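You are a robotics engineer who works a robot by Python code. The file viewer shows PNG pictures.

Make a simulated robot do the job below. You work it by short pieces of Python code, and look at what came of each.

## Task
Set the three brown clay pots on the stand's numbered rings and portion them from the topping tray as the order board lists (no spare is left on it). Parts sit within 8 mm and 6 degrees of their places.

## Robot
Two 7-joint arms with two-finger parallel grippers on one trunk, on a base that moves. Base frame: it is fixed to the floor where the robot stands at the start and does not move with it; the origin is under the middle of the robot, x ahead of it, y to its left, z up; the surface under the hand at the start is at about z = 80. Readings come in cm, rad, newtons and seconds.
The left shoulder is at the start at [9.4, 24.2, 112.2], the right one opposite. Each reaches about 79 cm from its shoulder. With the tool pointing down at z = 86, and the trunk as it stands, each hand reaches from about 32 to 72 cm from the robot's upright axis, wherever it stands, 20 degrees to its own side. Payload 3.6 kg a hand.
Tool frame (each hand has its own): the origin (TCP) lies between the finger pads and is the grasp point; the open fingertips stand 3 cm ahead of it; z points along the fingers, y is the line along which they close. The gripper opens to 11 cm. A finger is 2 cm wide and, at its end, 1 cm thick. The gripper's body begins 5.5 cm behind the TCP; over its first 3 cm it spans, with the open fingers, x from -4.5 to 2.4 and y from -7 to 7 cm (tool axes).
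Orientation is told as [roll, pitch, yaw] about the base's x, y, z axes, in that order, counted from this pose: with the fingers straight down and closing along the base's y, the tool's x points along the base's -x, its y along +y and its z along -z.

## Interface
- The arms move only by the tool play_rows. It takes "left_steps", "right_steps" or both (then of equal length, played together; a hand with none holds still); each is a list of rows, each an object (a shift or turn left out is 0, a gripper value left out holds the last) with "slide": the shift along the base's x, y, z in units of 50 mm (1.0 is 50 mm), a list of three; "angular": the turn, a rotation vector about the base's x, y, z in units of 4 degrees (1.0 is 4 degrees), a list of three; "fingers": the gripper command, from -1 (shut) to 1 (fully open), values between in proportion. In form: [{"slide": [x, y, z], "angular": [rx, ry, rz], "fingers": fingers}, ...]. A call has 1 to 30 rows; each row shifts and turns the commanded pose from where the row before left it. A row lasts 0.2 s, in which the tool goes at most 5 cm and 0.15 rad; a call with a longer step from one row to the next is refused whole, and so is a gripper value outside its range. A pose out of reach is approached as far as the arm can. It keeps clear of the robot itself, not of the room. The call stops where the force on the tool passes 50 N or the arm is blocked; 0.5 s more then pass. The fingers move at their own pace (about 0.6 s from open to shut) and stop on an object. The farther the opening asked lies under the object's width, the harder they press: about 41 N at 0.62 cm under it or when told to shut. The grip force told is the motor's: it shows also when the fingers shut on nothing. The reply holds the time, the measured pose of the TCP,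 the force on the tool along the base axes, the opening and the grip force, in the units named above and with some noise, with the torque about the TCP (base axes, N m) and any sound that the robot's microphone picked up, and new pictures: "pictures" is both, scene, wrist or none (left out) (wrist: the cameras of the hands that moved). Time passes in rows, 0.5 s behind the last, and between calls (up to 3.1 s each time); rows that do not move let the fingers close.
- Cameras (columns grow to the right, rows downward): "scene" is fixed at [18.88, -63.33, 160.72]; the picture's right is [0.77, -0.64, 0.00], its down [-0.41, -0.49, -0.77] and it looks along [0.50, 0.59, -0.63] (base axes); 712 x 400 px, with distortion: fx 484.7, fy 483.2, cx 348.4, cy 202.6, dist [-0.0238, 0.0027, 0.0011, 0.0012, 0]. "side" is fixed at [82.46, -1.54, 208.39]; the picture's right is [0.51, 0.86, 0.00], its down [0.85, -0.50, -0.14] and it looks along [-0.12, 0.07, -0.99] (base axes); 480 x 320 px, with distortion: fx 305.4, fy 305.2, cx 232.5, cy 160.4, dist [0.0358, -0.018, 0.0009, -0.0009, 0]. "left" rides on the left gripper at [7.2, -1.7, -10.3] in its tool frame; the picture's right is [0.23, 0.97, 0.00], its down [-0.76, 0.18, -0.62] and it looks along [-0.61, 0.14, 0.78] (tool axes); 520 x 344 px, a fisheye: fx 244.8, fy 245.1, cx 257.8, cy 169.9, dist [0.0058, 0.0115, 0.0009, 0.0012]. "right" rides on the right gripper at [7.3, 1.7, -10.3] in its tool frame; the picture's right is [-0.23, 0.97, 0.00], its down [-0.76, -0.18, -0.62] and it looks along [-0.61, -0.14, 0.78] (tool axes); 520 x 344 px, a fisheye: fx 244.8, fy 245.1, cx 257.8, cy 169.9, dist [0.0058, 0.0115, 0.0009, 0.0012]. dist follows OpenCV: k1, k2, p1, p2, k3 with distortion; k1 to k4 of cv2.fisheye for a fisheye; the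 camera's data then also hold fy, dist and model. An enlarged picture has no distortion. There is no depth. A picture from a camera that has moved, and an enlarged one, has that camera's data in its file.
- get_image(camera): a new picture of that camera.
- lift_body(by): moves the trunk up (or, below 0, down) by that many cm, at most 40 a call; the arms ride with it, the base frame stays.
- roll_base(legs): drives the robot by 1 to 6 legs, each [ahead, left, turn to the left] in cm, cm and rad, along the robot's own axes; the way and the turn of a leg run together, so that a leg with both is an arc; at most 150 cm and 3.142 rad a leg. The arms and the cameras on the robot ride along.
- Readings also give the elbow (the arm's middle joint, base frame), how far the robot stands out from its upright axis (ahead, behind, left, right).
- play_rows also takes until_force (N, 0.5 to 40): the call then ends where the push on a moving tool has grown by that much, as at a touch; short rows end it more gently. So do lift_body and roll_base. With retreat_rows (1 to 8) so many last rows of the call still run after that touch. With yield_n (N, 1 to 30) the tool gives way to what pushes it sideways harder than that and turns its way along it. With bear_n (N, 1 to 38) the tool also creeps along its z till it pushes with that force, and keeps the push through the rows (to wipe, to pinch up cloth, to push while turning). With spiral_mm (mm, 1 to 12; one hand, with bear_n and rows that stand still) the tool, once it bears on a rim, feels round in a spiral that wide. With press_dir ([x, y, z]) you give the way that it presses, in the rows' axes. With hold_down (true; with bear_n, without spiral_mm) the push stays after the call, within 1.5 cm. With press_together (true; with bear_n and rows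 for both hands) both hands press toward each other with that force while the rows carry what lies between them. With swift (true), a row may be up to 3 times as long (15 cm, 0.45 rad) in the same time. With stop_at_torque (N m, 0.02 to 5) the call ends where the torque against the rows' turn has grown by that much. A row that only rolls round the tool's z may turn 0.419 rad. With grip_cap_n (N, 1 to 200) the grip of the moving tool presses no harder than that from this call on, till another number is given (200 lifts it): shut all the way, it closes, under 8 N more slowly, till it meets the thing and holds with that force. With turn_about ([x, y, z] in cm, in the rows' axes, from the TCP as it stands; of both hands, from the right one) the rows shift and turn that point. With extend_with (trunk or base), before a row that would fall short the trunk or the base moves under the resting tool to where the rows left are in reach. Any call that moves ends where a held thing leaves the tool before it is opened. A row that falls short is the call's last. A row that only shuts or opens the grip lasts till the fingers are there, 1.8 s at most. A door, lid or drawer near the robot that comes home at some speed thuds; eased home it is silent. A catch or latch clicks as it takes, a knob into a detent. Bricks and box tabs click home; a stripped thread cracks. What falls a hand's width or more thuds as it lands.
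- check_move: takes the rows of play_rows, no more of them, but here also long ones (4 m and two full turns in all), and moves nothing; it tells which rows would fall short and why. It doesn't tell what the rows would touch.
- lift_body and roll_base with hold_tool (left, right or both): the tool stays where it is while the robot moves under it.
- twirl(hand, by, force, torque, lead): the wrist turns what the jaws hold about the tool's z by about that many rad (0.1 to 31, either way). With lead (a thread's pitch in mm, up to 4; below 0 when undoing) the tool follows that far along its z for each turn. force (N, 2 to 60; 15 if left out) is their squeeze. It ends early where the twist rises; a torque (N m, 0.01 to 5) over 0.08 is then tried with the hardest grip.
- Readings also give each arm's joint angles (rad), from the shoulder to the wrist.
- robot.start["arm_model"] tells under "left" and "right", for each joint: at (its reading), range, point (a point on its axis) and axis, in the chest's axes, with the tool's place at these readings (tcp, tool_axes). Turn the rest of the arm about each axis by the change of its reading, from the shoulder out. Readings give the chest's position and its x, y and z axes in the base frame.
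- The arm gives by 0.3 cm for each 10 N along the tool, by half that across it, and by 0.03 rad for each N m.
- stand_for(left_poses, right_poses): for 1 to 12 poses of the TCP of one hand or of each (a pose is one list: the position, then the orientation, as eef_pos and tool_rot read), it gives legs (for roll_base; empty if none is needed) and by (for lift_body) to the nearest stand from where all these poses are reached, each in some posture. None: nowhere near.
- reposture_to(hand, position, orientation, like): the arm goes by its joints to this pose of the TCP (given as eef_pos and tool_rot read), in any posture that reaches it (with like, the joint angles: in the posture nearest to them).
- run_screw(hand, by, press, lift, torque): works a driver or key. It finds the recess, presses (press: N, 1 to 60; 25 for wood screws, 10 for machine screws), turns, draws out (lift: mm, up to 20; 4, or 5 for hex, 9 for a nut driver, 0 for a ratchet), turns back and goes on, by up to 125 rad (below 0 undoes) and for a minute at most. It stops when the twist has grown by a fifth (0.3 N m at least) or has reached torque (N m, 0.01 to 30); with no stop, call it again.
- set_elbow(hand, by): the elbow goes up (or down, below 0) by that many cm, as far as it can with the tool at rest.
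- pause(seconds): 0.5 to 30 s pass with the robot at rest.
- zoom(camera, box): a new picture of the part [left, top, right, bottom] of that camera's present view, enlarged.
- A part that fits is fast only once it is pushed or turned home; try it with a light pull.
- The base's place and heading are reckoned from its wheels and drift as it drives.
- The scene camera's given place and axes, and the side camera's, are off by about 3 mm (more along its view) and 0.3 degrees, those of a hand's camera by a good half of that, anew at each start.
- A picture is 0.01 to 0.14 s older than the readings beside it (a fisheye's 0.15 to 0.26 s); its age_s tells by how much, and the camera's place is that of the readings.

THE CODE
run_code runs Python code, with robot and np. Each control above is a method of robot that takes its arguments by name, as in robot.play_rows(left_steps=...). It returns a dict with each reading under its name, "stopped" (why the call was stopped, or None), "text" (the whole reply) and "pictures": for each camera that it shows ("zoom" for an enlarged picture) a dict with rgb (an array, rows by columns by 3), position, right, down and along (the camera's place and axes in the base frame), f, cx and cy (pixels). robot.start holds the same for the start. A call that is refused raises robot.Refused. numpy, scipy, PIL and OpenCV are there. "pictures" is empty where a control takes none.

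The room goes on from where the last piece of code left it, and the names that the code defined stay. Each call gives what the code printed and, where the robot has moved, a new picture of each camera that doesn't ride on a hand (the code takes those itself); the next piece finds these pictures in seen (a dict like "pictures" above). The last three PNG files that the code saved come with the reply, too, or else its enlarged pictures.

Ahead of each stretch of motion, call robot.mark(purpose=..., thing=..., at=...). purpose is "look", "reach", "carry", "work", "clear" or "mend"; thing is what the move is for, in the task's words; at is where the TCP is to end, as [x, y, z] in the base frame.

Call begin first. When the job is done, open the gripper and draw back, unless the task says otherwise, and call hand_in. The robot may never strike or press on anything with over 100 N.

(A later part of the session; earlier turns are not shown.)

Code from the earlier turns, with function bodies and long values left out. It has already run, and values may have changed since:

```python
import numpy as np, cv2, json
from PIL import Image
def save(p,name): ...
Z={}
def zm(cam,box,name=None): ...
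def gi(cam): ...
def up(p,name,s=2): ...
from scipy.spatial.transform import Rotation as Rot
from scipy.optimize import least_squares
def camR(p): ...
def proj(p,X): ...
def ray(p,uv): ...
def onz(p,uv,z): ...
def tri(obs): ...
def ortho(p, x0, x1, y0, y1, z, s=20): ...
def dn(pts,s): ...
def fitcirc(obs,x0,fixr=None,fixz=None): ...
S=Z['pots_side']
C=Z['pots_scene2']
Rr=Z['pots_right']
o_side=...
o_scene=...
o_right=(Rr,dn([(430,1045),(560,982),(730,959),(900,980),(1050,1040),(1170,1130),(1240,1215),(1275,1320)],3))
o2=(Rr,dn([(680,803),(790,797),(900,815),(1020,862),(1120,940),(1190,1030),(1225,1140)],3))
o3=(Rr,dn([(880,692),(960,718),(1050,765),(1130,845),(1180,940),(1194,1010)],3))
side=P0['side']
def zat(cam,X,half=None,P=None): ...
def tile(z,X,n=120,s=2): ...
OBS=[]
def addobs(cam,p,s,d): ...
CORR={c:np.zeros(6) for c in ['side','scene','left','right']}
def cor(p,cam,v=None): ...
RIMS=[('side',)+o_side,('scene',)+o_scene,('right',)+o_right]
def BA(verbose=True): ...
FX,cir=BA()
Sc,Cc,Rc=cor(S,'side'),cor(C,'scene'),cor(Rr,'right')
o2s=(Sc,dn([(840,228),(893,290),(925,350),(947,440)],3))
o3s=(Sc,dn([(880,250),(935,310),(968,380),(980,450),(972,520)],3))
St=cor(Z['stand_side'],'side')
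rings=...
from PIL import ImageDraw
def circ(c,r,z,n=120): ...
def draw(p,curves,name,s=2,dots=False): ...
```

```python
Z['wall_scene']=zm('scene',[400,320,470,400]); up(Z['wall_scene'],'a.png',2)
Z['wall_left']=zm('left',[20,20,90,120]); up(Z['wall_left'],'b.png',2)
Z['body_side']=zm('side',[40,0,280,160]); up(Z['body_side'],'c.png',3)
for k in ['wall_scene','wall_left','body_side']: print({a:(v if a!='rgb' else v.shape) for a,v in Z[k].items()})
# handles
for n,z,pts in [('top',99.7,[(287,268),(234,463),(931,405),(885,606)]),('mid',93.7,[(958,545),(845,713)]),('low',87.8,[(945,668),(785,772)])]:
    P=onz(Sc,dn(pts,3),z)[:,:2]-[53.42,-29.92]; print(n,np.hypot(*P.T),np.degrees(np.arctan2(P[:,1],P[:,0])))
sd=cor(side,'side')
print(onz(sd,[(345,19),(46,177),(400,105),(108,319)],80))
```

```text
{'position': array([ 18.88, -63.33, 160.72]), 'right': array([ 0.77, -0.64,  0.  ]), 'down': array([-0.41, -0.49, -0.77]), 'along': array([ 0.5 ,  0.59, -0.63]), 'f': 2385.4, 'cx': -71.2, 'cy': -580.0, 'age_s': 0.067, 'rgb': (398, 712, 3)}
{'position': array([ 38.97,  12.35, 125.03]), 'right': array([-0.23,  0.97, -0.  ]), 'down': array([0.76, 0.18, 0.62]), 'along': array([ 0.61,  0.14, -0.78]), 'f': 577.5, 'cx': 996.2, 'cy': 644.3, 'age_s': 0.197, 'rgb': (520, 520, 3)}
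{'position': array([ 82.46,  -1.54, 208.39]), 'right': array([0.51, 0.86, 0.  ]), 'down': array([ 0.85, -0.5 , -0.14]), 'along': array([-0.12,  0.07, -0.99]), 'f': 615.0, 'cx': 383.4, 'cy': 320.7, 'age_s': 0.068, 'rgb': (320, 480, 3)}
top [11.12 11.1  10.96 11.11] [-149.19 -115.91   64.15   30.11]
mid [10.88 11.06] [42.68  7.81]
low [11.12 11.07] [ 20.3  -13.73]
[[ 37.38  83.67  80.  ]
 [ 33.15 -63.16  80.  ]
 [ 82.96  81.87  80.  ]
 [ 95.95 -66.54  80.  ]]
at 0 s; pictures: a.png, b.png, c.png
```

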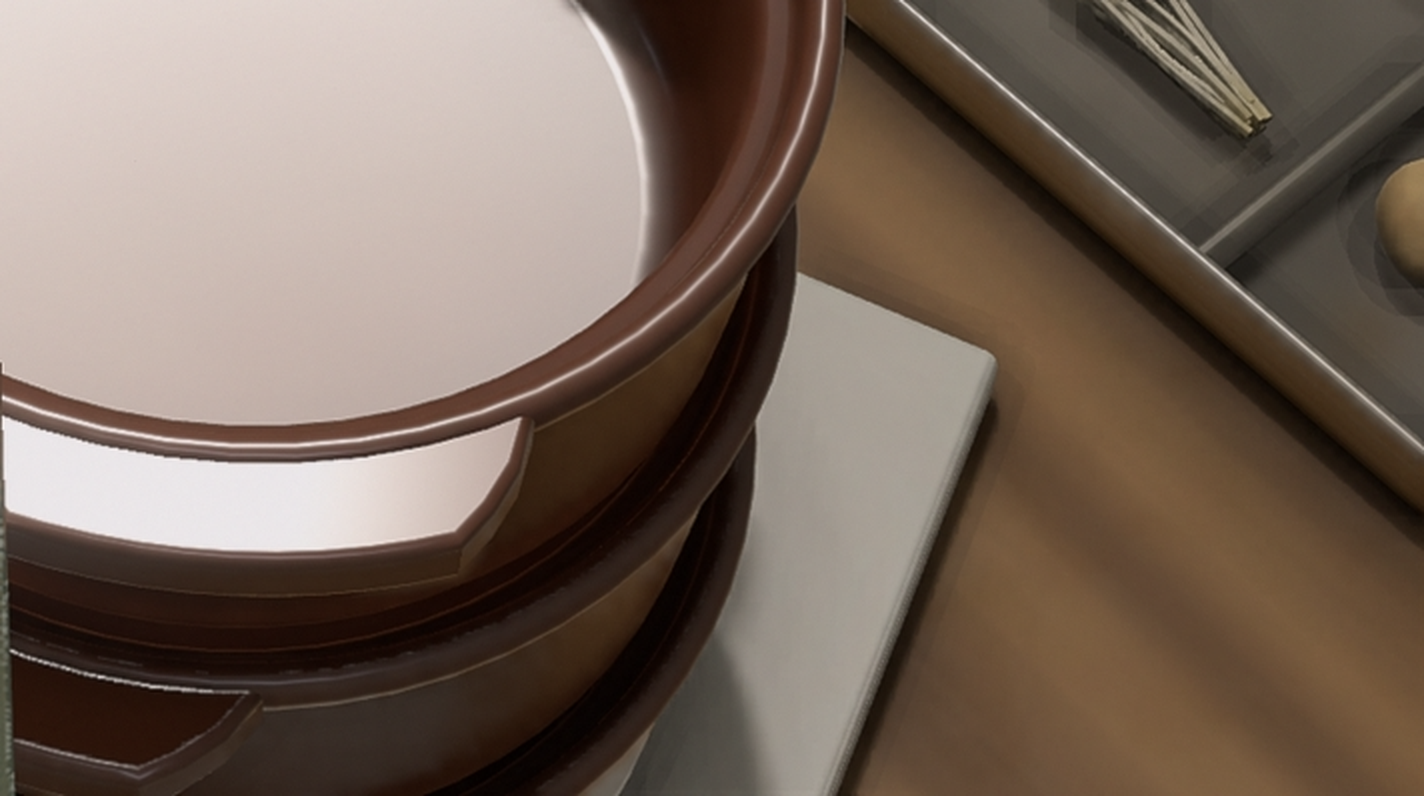

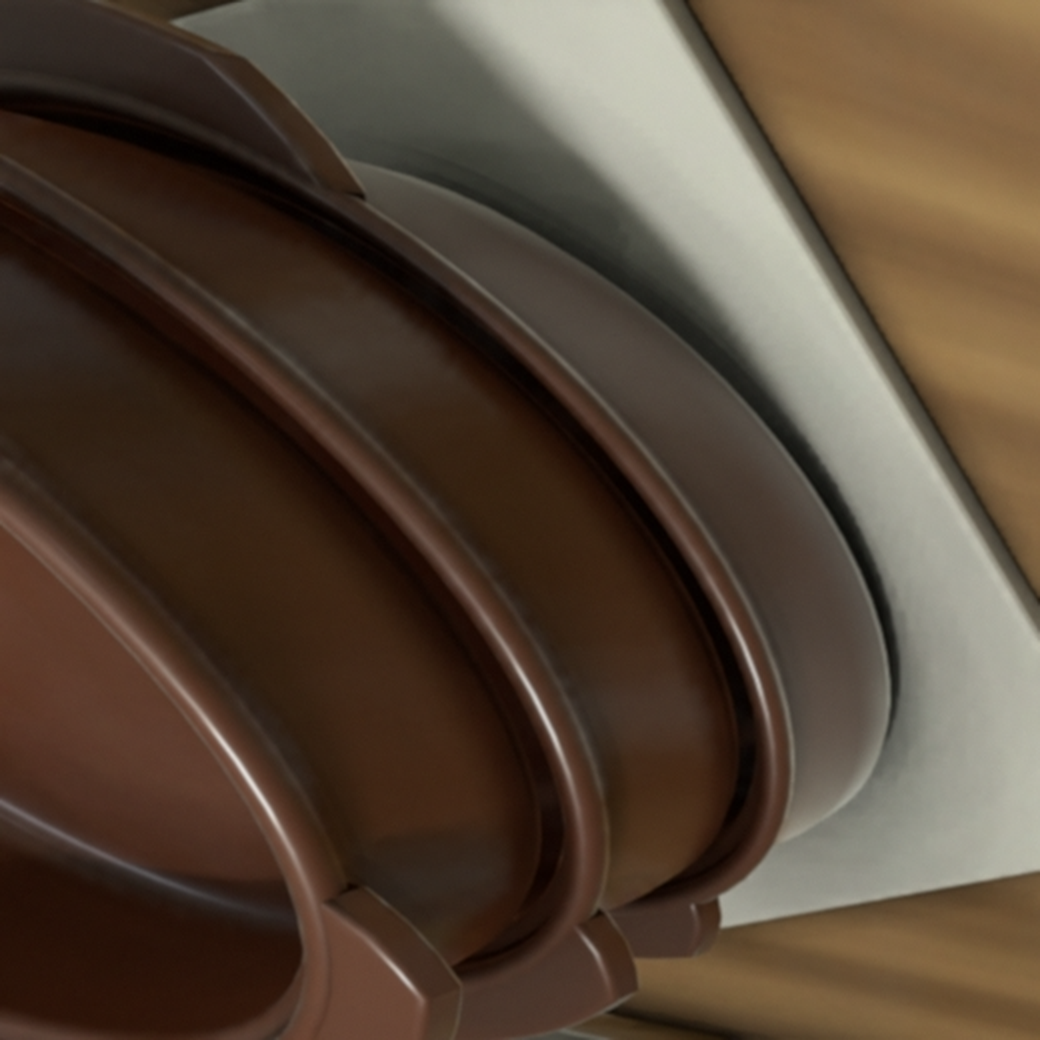

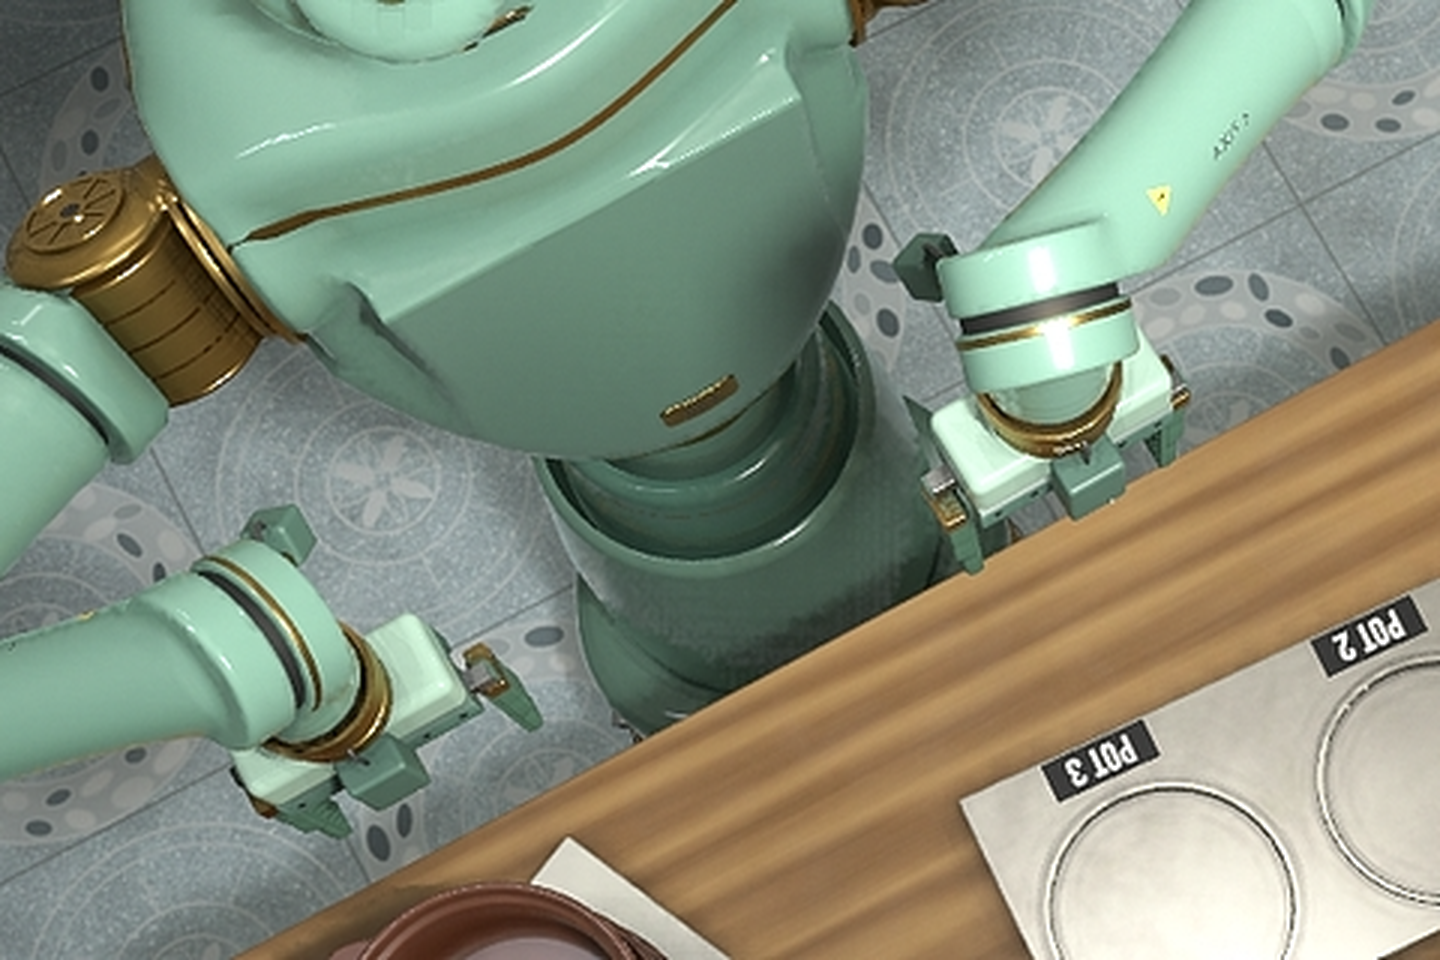

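```python
WL=cor(Z['wall_left'],'left'); WS=cor(Z['wall_scene'],'scene')
c0=np.array([53.42,-29.92])
def rz(p,uv,zs):
    return np.array([np.hypot(*(onz(p,uv,z)[0,:2]-c0)) for z in zs])
zs=np.arange(80.5,88.6,1.0); print(zs)
for uv in [(360,162),(560,250),(730,390),(850,560),(888,700),(860,790),(790,838)]: print('Lbot',rz(WL,dn(uv,2),zs))
for uv in [(870,645),(980,685),(1085,778)]: print('Rbot',rz(Rc,dn(uv,3),zs))
for uv in [(650,730),(630,793)]: print('Sbot',rz(WS,dn(uv,2),zs))
zs=np.arange(86.5,94.6,1.0); print(zs)
for uv in [(640,900),(700,858),(738,760),(660,540),(400,270)]: print('Lmid',rz(WL,dn(uv,2),zs))
for uv in [(690,525),(660,600),(620,670)]: print('Smid',rz(WS,dn(uv,2),zs))
zs=np.arange(92.5,100.6,1.0); print(zs)
for uv in [(470,950),(520,900),(540,820),(450,600)]: print('Ltop',rz(WL,dn(uv,2),zs))
for uv in [(745,280),(715,365),(665,440)]: print('Stop',rz(WS,dn(uv,2),zs))
r=robot.stand_for(right_poses=[[90,-18,84,0,0,0],[86,-41,84,0,0,0],[66,50,86,0,0,0],[64,10,86,0,0,0]]); print(r['text'])
r=robot.stand_for(left_poses=[[90,-18,84,0,0,0],[86,-41,84,0,0,0],[66,50,86,0,0,0],[64,10,86,0,0,0]]); print(r['text'])
r=robot.stand_for(right_poses=[[90,-18,84,0,0,0],[86,-41,84,0,0,0]]); print(r)
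```

```text
[80.5 81.5 82.5 83.5 84.5 85.5 86.5 87.5 88.5]
Lbot [ 8.95  8.81  8.8   8.9   9.11  9.43  9.85 10.35 10.92]
Lbot [ 7.83  8.22  8.68  9.22  9.81 10.45 11.13 11.85 12.59]
Lbot [ 7.2   7.94  8.71  9.49 10.29 11.09 11.91 12.73 13.55]
Lbot [ 6.99  7.82  8.66  9.5  10.34 11.18 12.03 12.87 13.72]
Lbot [ 7.38  7.96  8.59  9.27  9.98 10.71 11.47 12.25 13.04]
Lbot [ 8.19  8.32  8.57  8.91  9.34  9.85 10.43 11.06 11.74]
Lbot [ 9.41  9.07  8.84  8.74  8.77  8.93  9.21  9.59 10.08]
Rbot [ 7.98  8.33  8.67  9.01  9.36  9.7  10.04 10.39 10.73]
Rbot [ 8.03  8.33  8.64  8.95  9.26  9.58  9.9  10.23 10.55]
Rbot [8.33 8.48 8.64 8.83 9.03 9.25 9.48 9.73 9.99]
Sbot [8.68 8.71 8.77 8.88 9.02 9.2  9.41 9.65 9.93]
Sbot [ 8.66  8.77  8.91  9.1   9.31  9.55  9.82 10.12 10.44]
[86.5 87.5 88.5 89.5 90.5 91.5 92.5 93.5 94.5]
Lmid [ 9.6   9.18  8.92  8.82  8.89  9.13  9.53 10.06 10.71]
Lmid [ 8.38  8.4   8.57  8.89  9.35  9.91 10.57 11.31 12.12]
Lmid [ 7.34  7.94  8.63  9.39 10.19 11.04 11.92 12.83 13.75]
Lmid [ 7.01  7.99  8.96  9.94 10.92 11.9  12.88 13.86 14.83]
Lmid [ 7.83  8.44  9.13  9.87 10.67 11.51 12.37 13.26 14.17]
Smid [8.7  8.7  8.75 8.84 8.98 9.17 9.39 9.65 9.95]
Smid [ 8.53  8.65  8.81  9.    9.24  9.51  9.82 10.15 10.51]
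Smid [ 8.46  8.68  8.94  9.23  9.55  9.89 10.26 10.65 11.06]
[ 92.5  93.5  94.5  95.5  96.5  97.5  98.5  99.5 100.5]
Ltop [ 8.84  8.54  8.48  8.65  9.05  9.64 10.4  11.29 12.28]
Ltop [ 7.82  8.03  8.44  9.03  9.77 10.63 11.58 12.6  13.67]
Ltop [ 7.14  7.84  8.67  9.58 10.57 11.61 12.68 13.79 14.92]
Ltop [ 6.8   7.96  9.12 10.28 11.45 12.61 13.77 14.94 16.1 ]
Stop [8.89 8.83 8.82 8.87 8.97 9.13 9.34 9.6  9.91]
Stop [ 8.62  8.7   8.82  9.    9.23  9.5   9.81 10.16 10.54]
Stop [ 8.35  8.55  8.81  9.1   9.43  9.79 10.19 10.61 11.06]
legs: None
by: None
legs: None
by: None
{'stopped': None, 'text': 'legs: [[22.5, -7.5, 0.0], [0.0, 0.0, 0.524]]\nby: 0.0', 'legs': [[22.5, -7.5, 0.0], [0.0, 0.0, 0.524]], 'by': 0.0, 'pictures': {}}
at 0 s; pictures: scene, side
```

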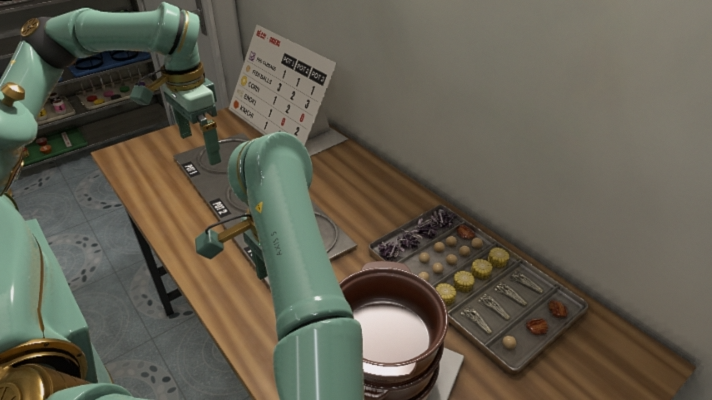

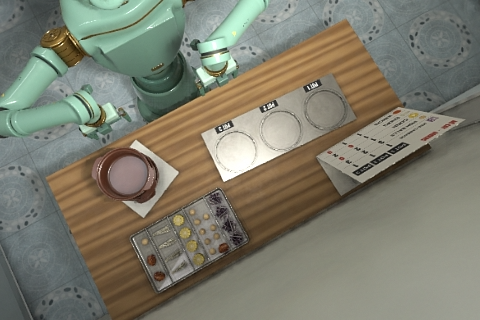

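```python
def sf(**k):
    try: r=robot.stand_for(**k); print(r['legs'],r['by'])
    except robot.Refused as e: print('ref',e)
for x in [80,90,95,100,105,110,115]:
    print(x,end=' '); sf(right_poses=[[x,-18,84,0,0,0]])
for y in [10,30,40,45,50]:
    print('y',y,end=' '); sf(right_poses=[[90,-18,84,0,0,0],[86,-41,84,0,0,0],[66,y,86,0,0,0.8]])
for y in [30,40,45,50]:
    print('y2',y,end=' '); sf(right_poses=[[90,-18,84,0,0,0],[87,-32,84,0,0,0],[66,y,86,0,0,0.8]])
Z['body_scene']=zm('scene',[0,100,230,400]); up(Z['body_scene'],'a.png',2)
Z['body_right']=zm('right',[300,0,520,60]); up(Z['body_right'],'b.png',2)
Z['body_left']=zm('left',[100,0,260,30]); up(Z['body_left'],'c.png',2)
```

```text
80 [[22.5, 7.5, 0.0]] 0.0
90 [[22.5, 0.0, 0.0], [0.0, 0.0, 0.524]] 0.0
95 [[22.5, -7.5, 0.0], [0.0, 0.0, 1.047]] 0.0
100 [[22.5, -15.0, 0.0], [0.0, 0.0, 1.047]] 0.0
105 None None
110 None None
115 None None
y 10 [[22.5, -7.5, 0.0], [0.0, 0.0, 0.524]] 0.0
y 30 [[22.5, -7.5, 0.0], [0.0, 0.0, 1.047]] 0.0
y 40 [[22.5, 0.0, 0.0], [0.0, 0.0, 1.047]] 0.0
y 45 [[22.5, 0.0, 0.0], [0.0, 0.0, 1.047]] 0.0
y 50 [[22.5, 0.0, 0.0], [0.0, 0.0, 1.047]] 0.0
y2 30 [[22.5, 7.5, 0.0], [0.0, 0.0, 0.524]] 0.0
y2 40 [[22.5, 0.0, 0.0], [0.0, 0.0, 1.047]] 0.0
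y2 45 [[22.5, 0.0, 0.0], [0.0, 0.0, 1.047]] 0.0
y2 50 [[22.5, 7.5, 0.0], [0.0, 0.0, 1.047]] 0.0
at 0 s; pictures: scene, side, a.png, b.png, c.png
```

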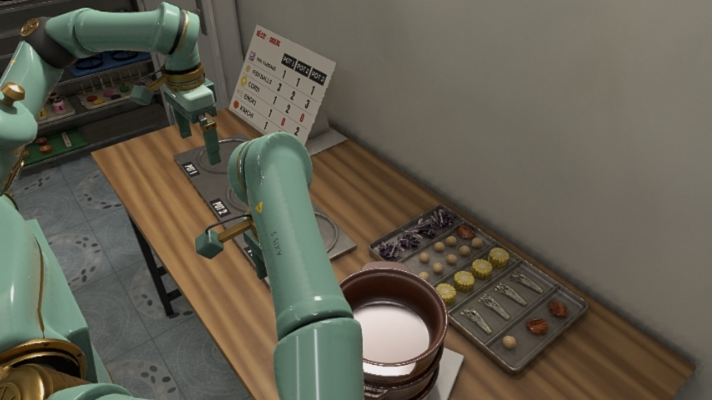

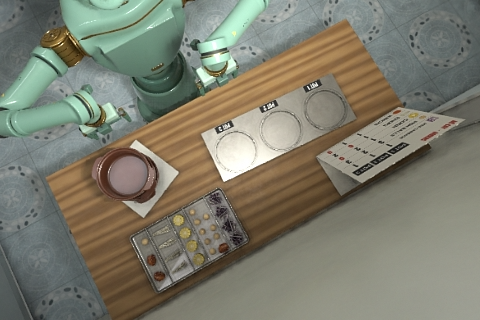

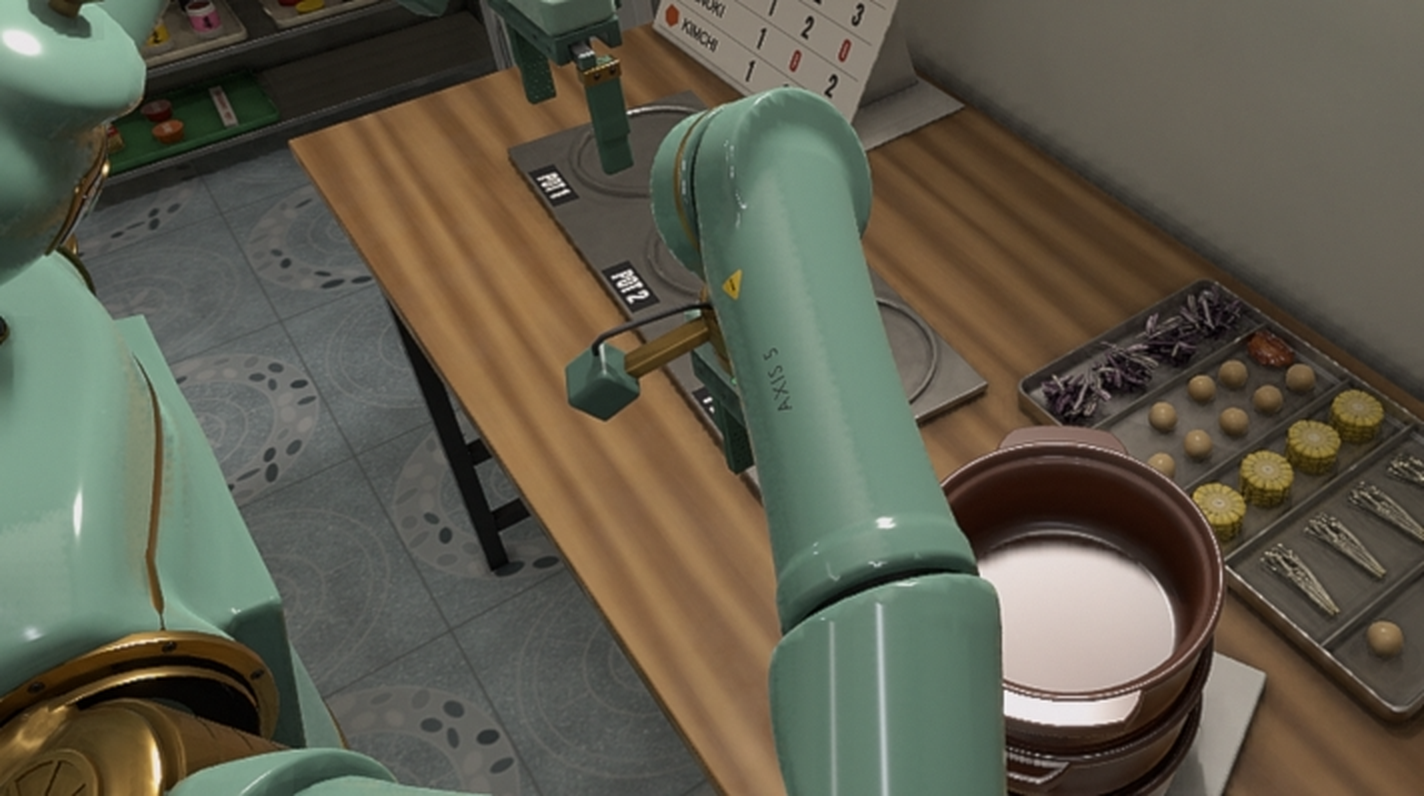

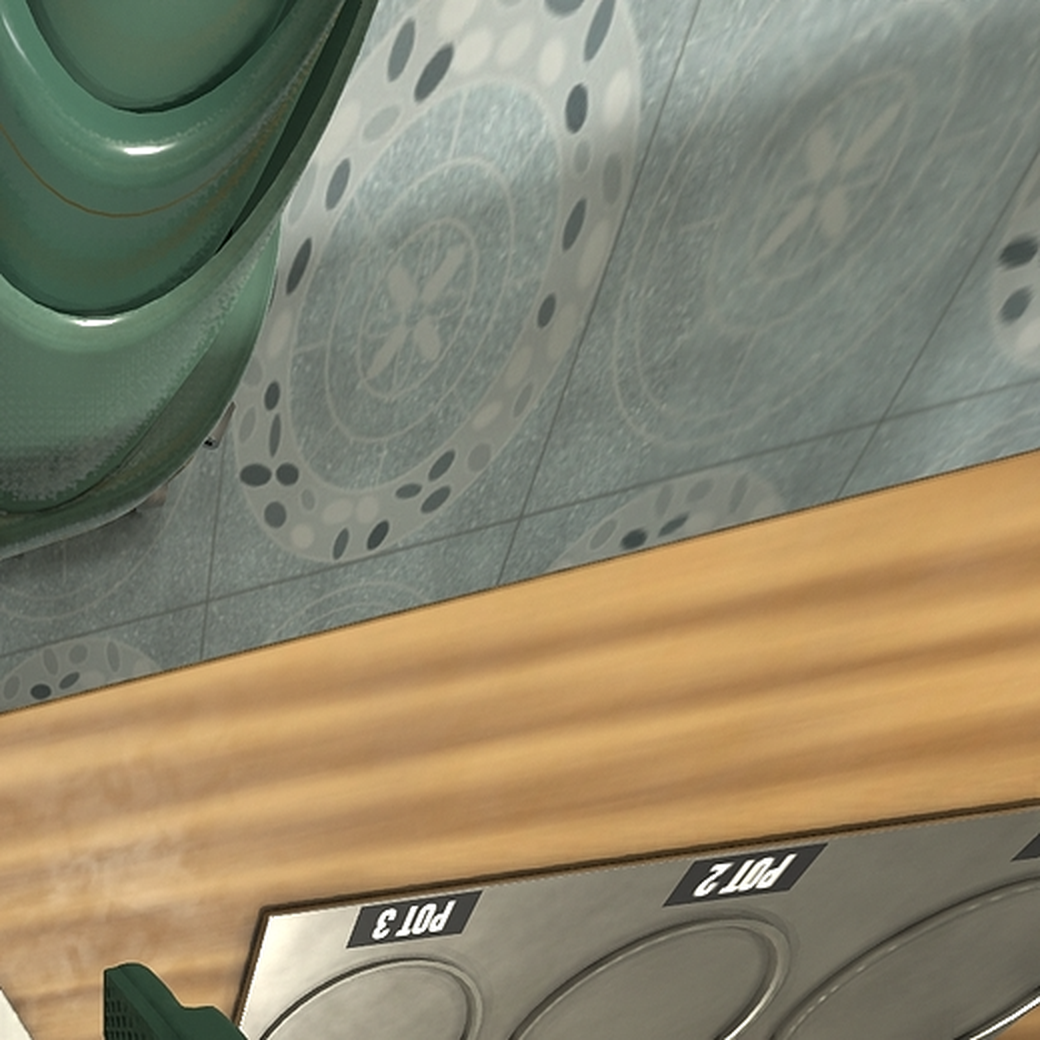

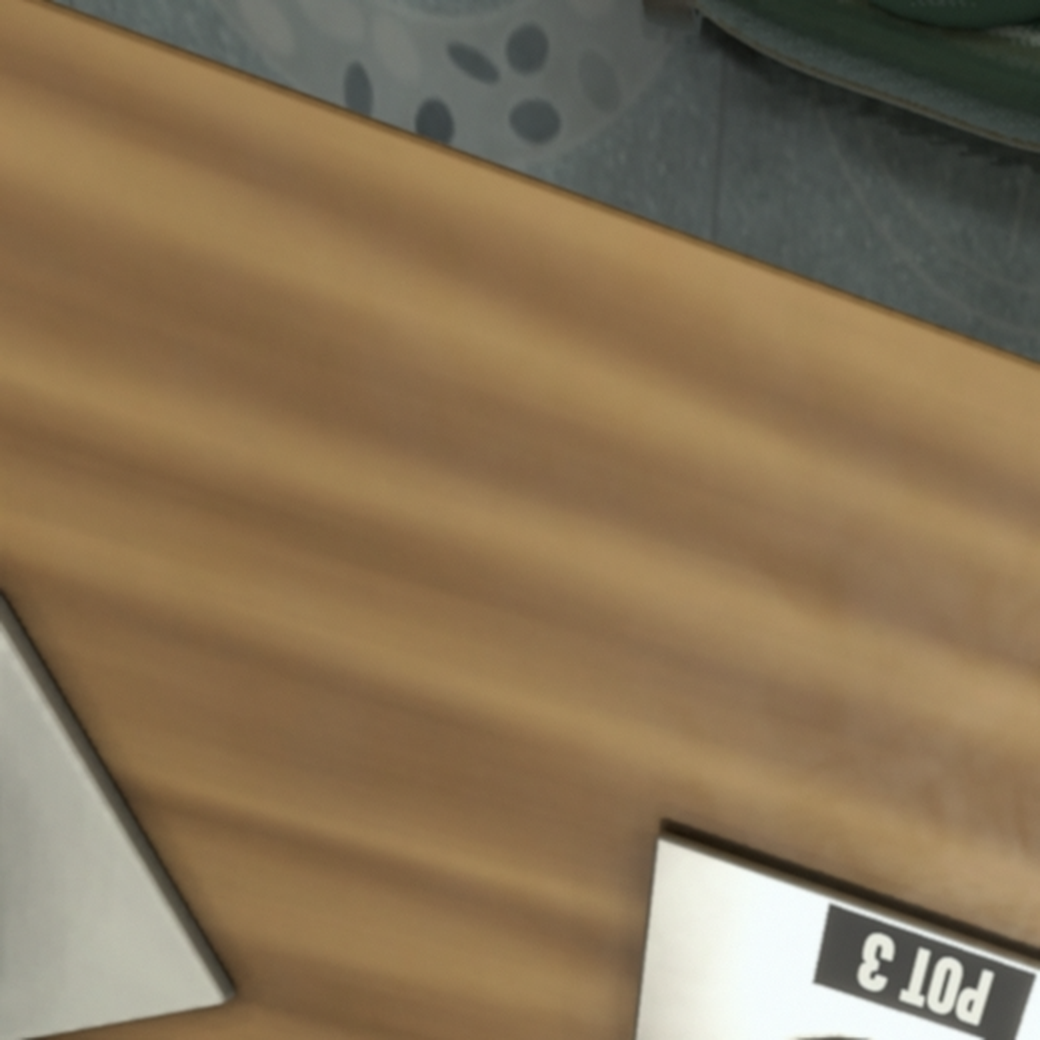

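```python
def grid(img,x0,x1,y0,y1,s,step=2):
    im=Image.fromarray(img); d=ImageDraw.Draw(im)
    for x in np.arange(np.ceil(x0/step)*step,x1,step):
        v=(x1-x)*s; d.line([(0,v),(8,v)],fill='cyan'); d.text((10,v-5),'%g'%x,fill='cyan')
        for y in np.arange(np.ceil(y0/step)*step,y1,step):
            u=(y1-y)*s; d.point([(u,v),(u+1,v),(u,v+1),(u-1,v),(u,v-1)],fill='cyan')
    for y in np.arange(np.ceil(y0/step)*step,y1,step):
        u=(y1-y)*s; d.line([(u,0),(u,8)],fill='cyan'); d.text((u-8,10),'%g'%y,fill='cyan')
    return im
Z['trayA']=zm('side',[170,185,250,265]); Z['trayB']=zm('side',[125,215,205,295])
grid(ortho(cor(Z['trayA'],'side'),72,102,-30,-1,81.3,36),72,102,-30,-1,36).save('a.png')
grid(ortho(cor(Z['trayB'],'side'),72,102,-48,-19,81.3,36),72,102,-48,-19,36).save('b.png')
Ts=cor(Z['tray_side'],'side'); Tc=cor(Z['tray_scene'],'scene')
print('table back',onz(Ts,dn([(1440,475),(1000,735),(620,955)],3),80), onz(Tc,dn([(560,0),(1000,300),(1424,585)],2),80))
print('wall foot',onz(Ts,dn([(1440,500),(1000,760),(670,955)],3),80), onz(Tc,dn([(610,0),(1000,262),(1424,545)],2),80))
print('divider ends',tri([(Ts,dn((574,862),3)),(Tc,dn((1052,385),2))]),tri([(Ts,dn((763,752),3)),(Tc,dn((884,271),2))]),tri([(Ts,dn((331,384),3)),(Tc,dn((731,640),2))]))
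print('rim corner',tri([(Ts,dn((196,465),3)),(Tc,dn((862,748),2))]),tri([(Ts,dn((440,940),3)),(Tc,dn((1186,464),2))]))
Z['wall']=zm('scene',[560,250,712,400]); up(Z['wall'],'c.png',2)
```

```text
table back [[103.08   4.74  80.  ]
 [102.69 -18.83  80.  ]
 [102.19 -38.61  80.  ]] [[102.66  -2.07  80.  ]
 [101.21 -33.22  80.  ]
 [100.39 -55.4   80.  ]]
wall foot [[104.05   4.14  80.  ]
 [103.65 -19.39  80.  ]
 [103.35 -36.65  80.  ]] [[104.99  -4.02  80.  ]
 [103.61 -31.68  80.  ]
 [102.58 -54.38  80.  ]]
divider ends (array([ 97.52, -38.29,  80.59]), [0.01, 0.01]) (array([ 97.7 , -28.45,  80.68]), [0.0, 0.0]) (array([ 73.16, -37.52,  81.23]), [0.06, 0.06])
rim corner (array([ 73.12, -44.45,  81.39]), [0.11, 0.11]) (array([ 97.37, -45.09,  81.12]), [0.12, 0.12])
at 0 s; pictures: a.png, b.png, c.png
```

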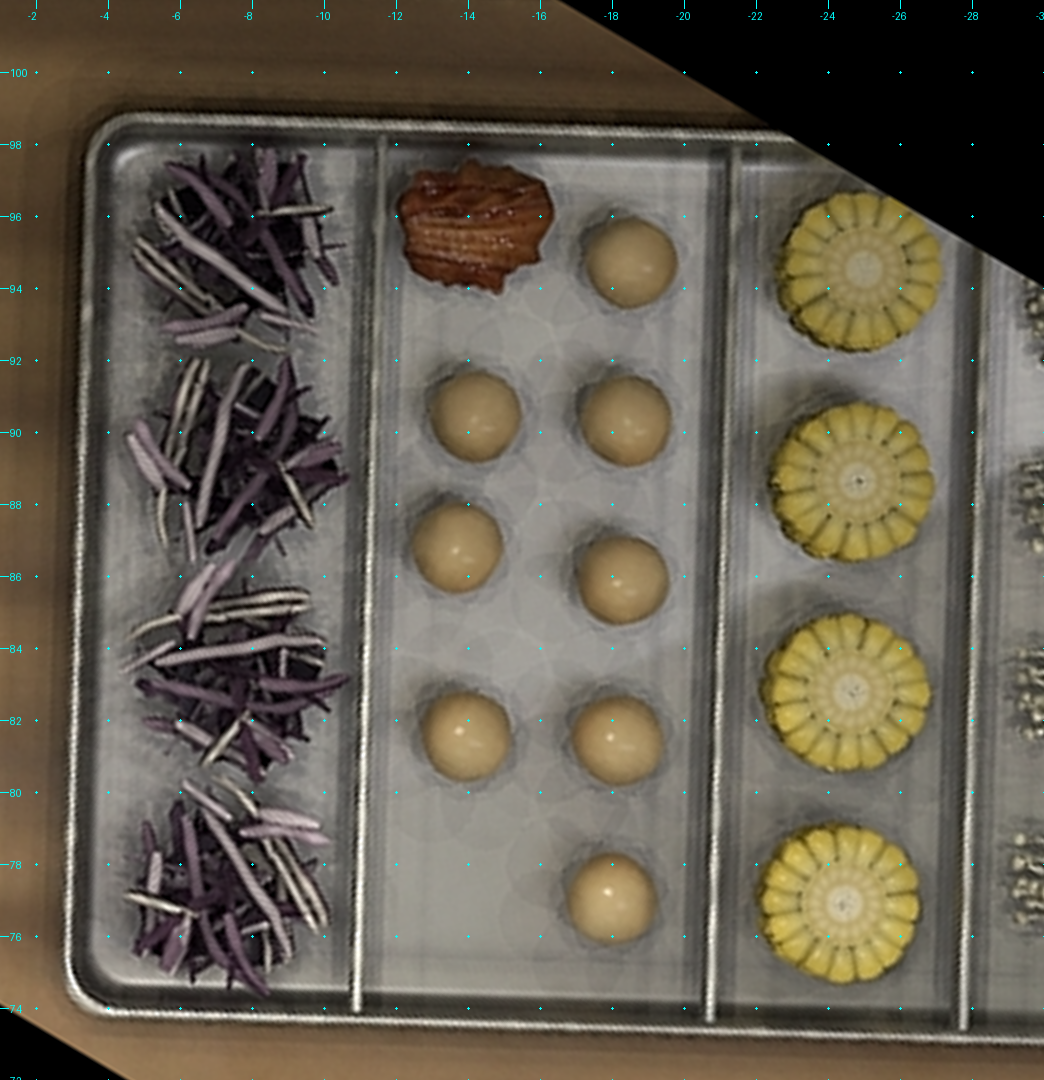

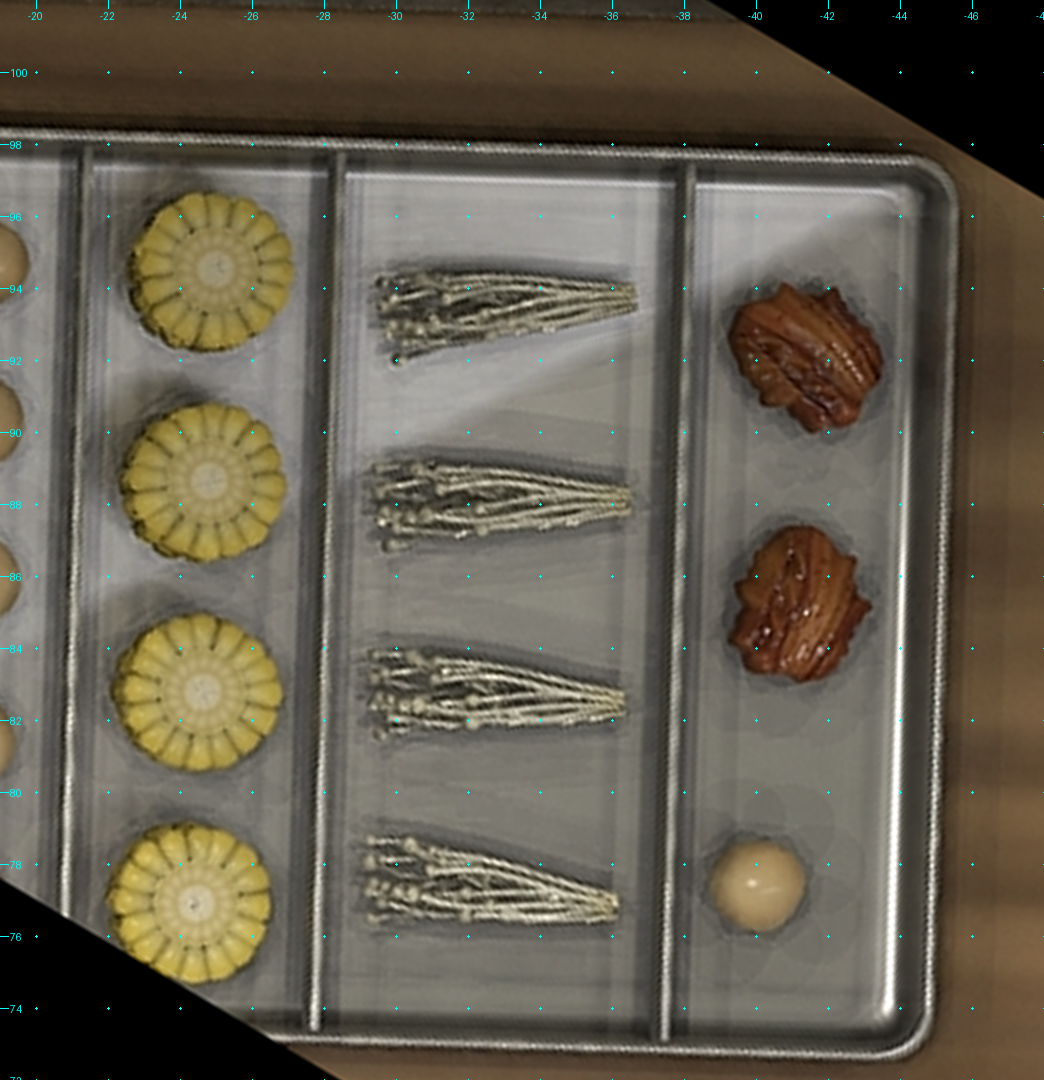

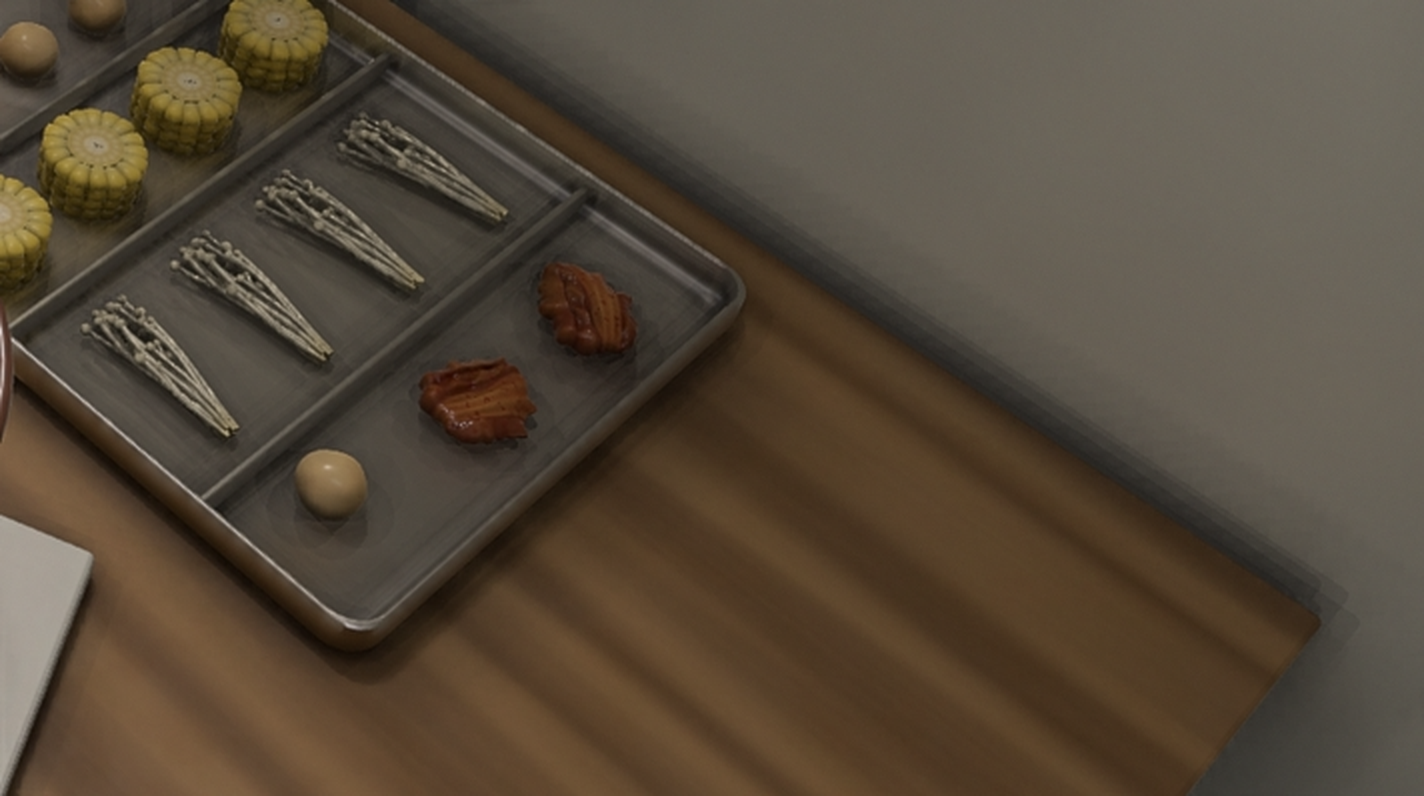

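```python
D=np.radians
def Rm(rpy): return Rot.from_euler('xyz',rpy)
def pose(x,y,z,r=0,p=0,yaw=0): return np.array([x,y,z,D(r),D(p),D(yaw)],float)
def rows_from(poses,fing=None):
    out=[]
    for i in range(1,len(poses)):
        a,b=poses[i-1],poses[i]
        r={'slide':[float(v) for v in (b[:3]-a[:3])/5],'angular':[float(v) for v in np.degrees((Rm(b[3:])*Rm(a[3:]).inv()).as_rotvec())/4]}
        if fing is not None and fing[i-1] is not None: r['fingers']=float(fing[i-1])
        out.append(r)
    return out
def pinch(c,ztop,a,sgn,t=10.5,r=8.85,d=1.65):
    # sgn=+1: tool y points outward; -1: inward
    u=np.array([np.cos(D(a)),np.sin(D(a))]); xy=np.array(c)+r*u
    return pose(xy[0],xy[1],ztop-d,-t*sgn,0,a-90 if sgn>0 else a-270)
def upby(p,h,along=False):
    q=p.copy()
    if along: q[:3]+=h*Rm(p[3:]).apply([0,0,1])
    else: q[2]+=h
    return q
def virt(p,st):
    q=p.copy(); q[:3]=Rm([0,0,-st[2]]).apply(p[:3]-[st[0],st[1],0]); q[5]-=st[2]; return q
def cm(ps):
    try: r=robot.check_move(right_steps=rows_from(ps)); print(r['text'])
    except robot.Refused as e: print('REF',e)
RING={1:np.array([68.17,52.93]),2:np.array([66.25,31.74]),3:np.array([64.36,10.53])}
cur=np.r_[robot.start['right_eef_pos'],robot.start['right_tool_rot']]
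g1=pinch(c0,100.05,137,-1); print(g1[:3],np.degrees(g1[3:]))
st=(21.5,0,D(58))
p1=pinch(RING[1],88.3,265,-1); g2=pinch(c0,94.05,-65,1); p2=pinch(RING[2],88.3,-95,1); g3=pinch(c0,88.05,-40,1); p3=pinch(RING[3],88.3,-48,1)
head=[cur,upby(g1,6,True),g1,upby(g1,5)]
V=lambda L:[virt(p,st) for p in L]
cm(head+V([upby(p1,5),p1,upby(p1,8),pose(76,10,100,0,0,-70),pose(72,-22,102,-5,0,-130),upby(g2,7,True),g2,upby(g2,5),pose(76,-20,98,-10,0,-165),pose(76,5,96,-10,0,-178),upby(p2,4),p2]))
cm(head+V([pose(76,10,100,0,0,-90),pose(72,-22,102,-5,0,-130),upby(g3,7,True),g3,upby(g3,5),pose(76,-18,92,-10,0,-134),upby(p3,4),p3,upby(p3,8)]))
cm(head+V([pose(76,10,100,0,0,-90),pose(92,-41.4,90,0,0,-135),pose(92,-41.4,83.4,0,0,-135),pose(92,-41.4,92,0,0,-135),pose(78,0,95,0,0,-110),pose(67,50,94,0,0,-90),pose(67,50,84.5,0,0,-90),pose(67,50,94,0,0,-90),pose(63,9,94,0,0,-90),pose(63,9,84.5,0,0,-90)]))
```

```text
[ 46.95 -23.88  98.4 ] [  10.5    0.  -133. ]
right hand would fall short: row 9, 10, 11, 12 (row 9: joint 2, 6 at its end (1 is at the shoulder); short by 22.5 cm and 0.436 rad; another posture of the arm reaches the last pose; with extend_with the robot looks for a place from which the rows are in reach)
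right hand would fall short: row 6, 7, 8, 9 (row 6: joint 2, 6 at its end (1 is at the shoulder); short by 20.0 cm and 0.087 rad; another posture of the arm reaches the last pose; with extend_with the robot looks for a place from which the rows are in reach)
right hand would fall short: row 12, 13 (row 12: joint 4 at its end (1 is at the shoulder); short by 4.0 cm and 0.0 rad; the last pose is in reach with the trunk moved by 5.0 cm; with extend_with the robot looks for a place from which the rows are in reach)
at 0 s; pictures: scene, side
```

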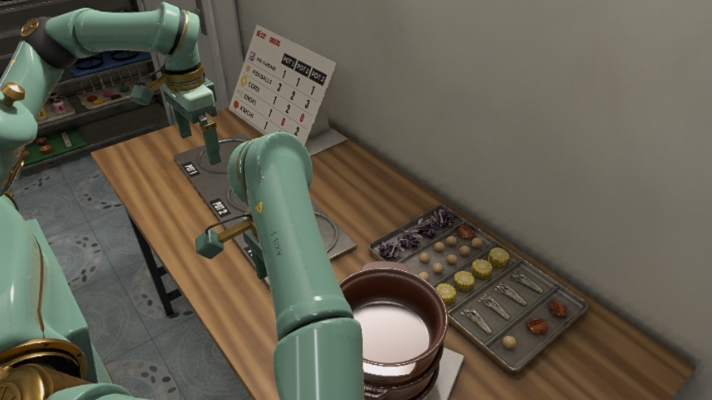

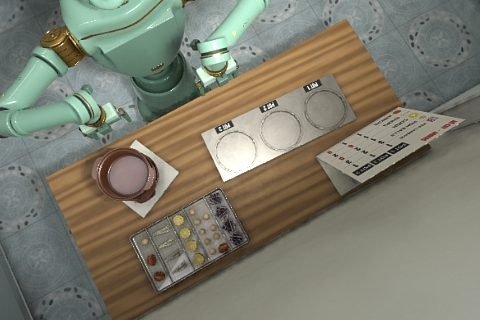

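```python
def shoulder(st): return np.array([st[0],st[1]])+Rm([0,0,st[2]]).apply([9.45,-24.2,0])[:2]
g3=pinch(c0,88.05,-87,1); p3=pinch(RING[3],88.3,-95,1)
for st in [(21,17,D(15)),(20,15,D(20)),(21,19,D(10))]:
    print('---',st,shoulder(st))
    V=lambda L:[virt(p,st) for p in L]
    cm(head+V([upby(p1,5),p1,upby(p1,8),pose(69,5,102,0,0,-75),pose(62,-25,104,-5,0,-130),upby(g2,7,True),g2,upby(g2,5),pose(67,-20,98,-10,0,-165),pose(68,5,96,-10,0,-178),upby(p2,4),p2]))
    cm(head+V([upby(p2,8),pose(66,-10,98,-10,0,-180),upby(g3,7,True),g3,upby(g3,5),pose(64,-18,92,-10,0,-180),upby(p3,4),p3,upby(p3,8)]))
    cm(head+V([pose(77,-7,94,0,0,-130),pose(77,-7,83.4,0,0,-130),pose(82.6,-33,92,0,0,-90),pose(82.6,-33,83.4,0,0,-90),pose(78,-10,95,0,0,-90),pose(60,8,94,0,0,-90),pose(60,8,84.5,0,0,-90),pose(63,14,94,0,0,-90)]))
for st in [(21.5,6,D(60)),(21.5,8,D(55))]:
    print('---',st,shoulder(st))
    V=lambda L:[virt(p,st) for p in L]
    cm(head+V([pose(76,10,100,0,0,-90),pose(85.2,-41.1,90,0,0,-100),pose(85.2,-41.1,83.4,0,0,-100),pose(85.2,-41.1,92,0,0,-100),pose(78,0,95,0,0,-90),pose(69,56,94,0,0,-90),pose(69,56,84.5,0,0,-90),pose(69,56,94,0,0,-90),pose(64,27,94,0,0,-90),pose(64,27,84.5,0,0,-90)]))
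    cm(head+V([pose(76,10,100,0,0,-90),pose(82.7,-24.4,94,0,0,-130),pose(82.7,-24.4,83.4,0,0,-130),pose(77,-24.2,94,0,0,-130),pose(77,-24.2,83.4,0,0,-130),pose(83,-7.5,94,0,0,-130)]))
```

```text
--- (21, 17, np.float64(0.2617993877991494)) [36.39 -3.93]
right hand would fall short: row 4, 5, 6, 7 (row 4: the arm would meet the other arm; short by 10.6 cm and 0.506 rad; another posture of the arm reaches the last pose; with extend_with the robot looks for a place from which the rows are in reach)
every row is in reach
every row is in reach
--- (20, 15, np.float64(0.3490658503988659)) [37.16 -4.51]
right hand would fall short: row 7, 8, 9, 10, 11, 12, 13, 14, 15 (row 7: the arm would meet the other arm; short by 38.2 cm and 1.187 rad; another posture of the arm reaches the last pose; with extend_with the robot looks for a place from which the rows are in reach)
every row is in reach
every row is in reach
--- (21, 19, np.float64(0.17453292519943295)) [34.51 -3.19]
right hand would fall short: row 4, 5, 6, 7 (row 4: the arm would meet the other arm; short by 13.2 cm and 0.646 rad; another posture of the arm reaches the last pose; with extend_with the robot looks for a place from which the rows are in reach)
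every row is in reach
every row is in reach
--- (21.5, 6, np.float64(1.0471975511965976)) [47.18  2.08]
every row is in reach
every row is in reach
--- (21.5, 8, np.float64(0.9599310885968813)) [46.74  1.86]
every row is in reach
every row is in reach
at 0 s; pictures: scene, side
```

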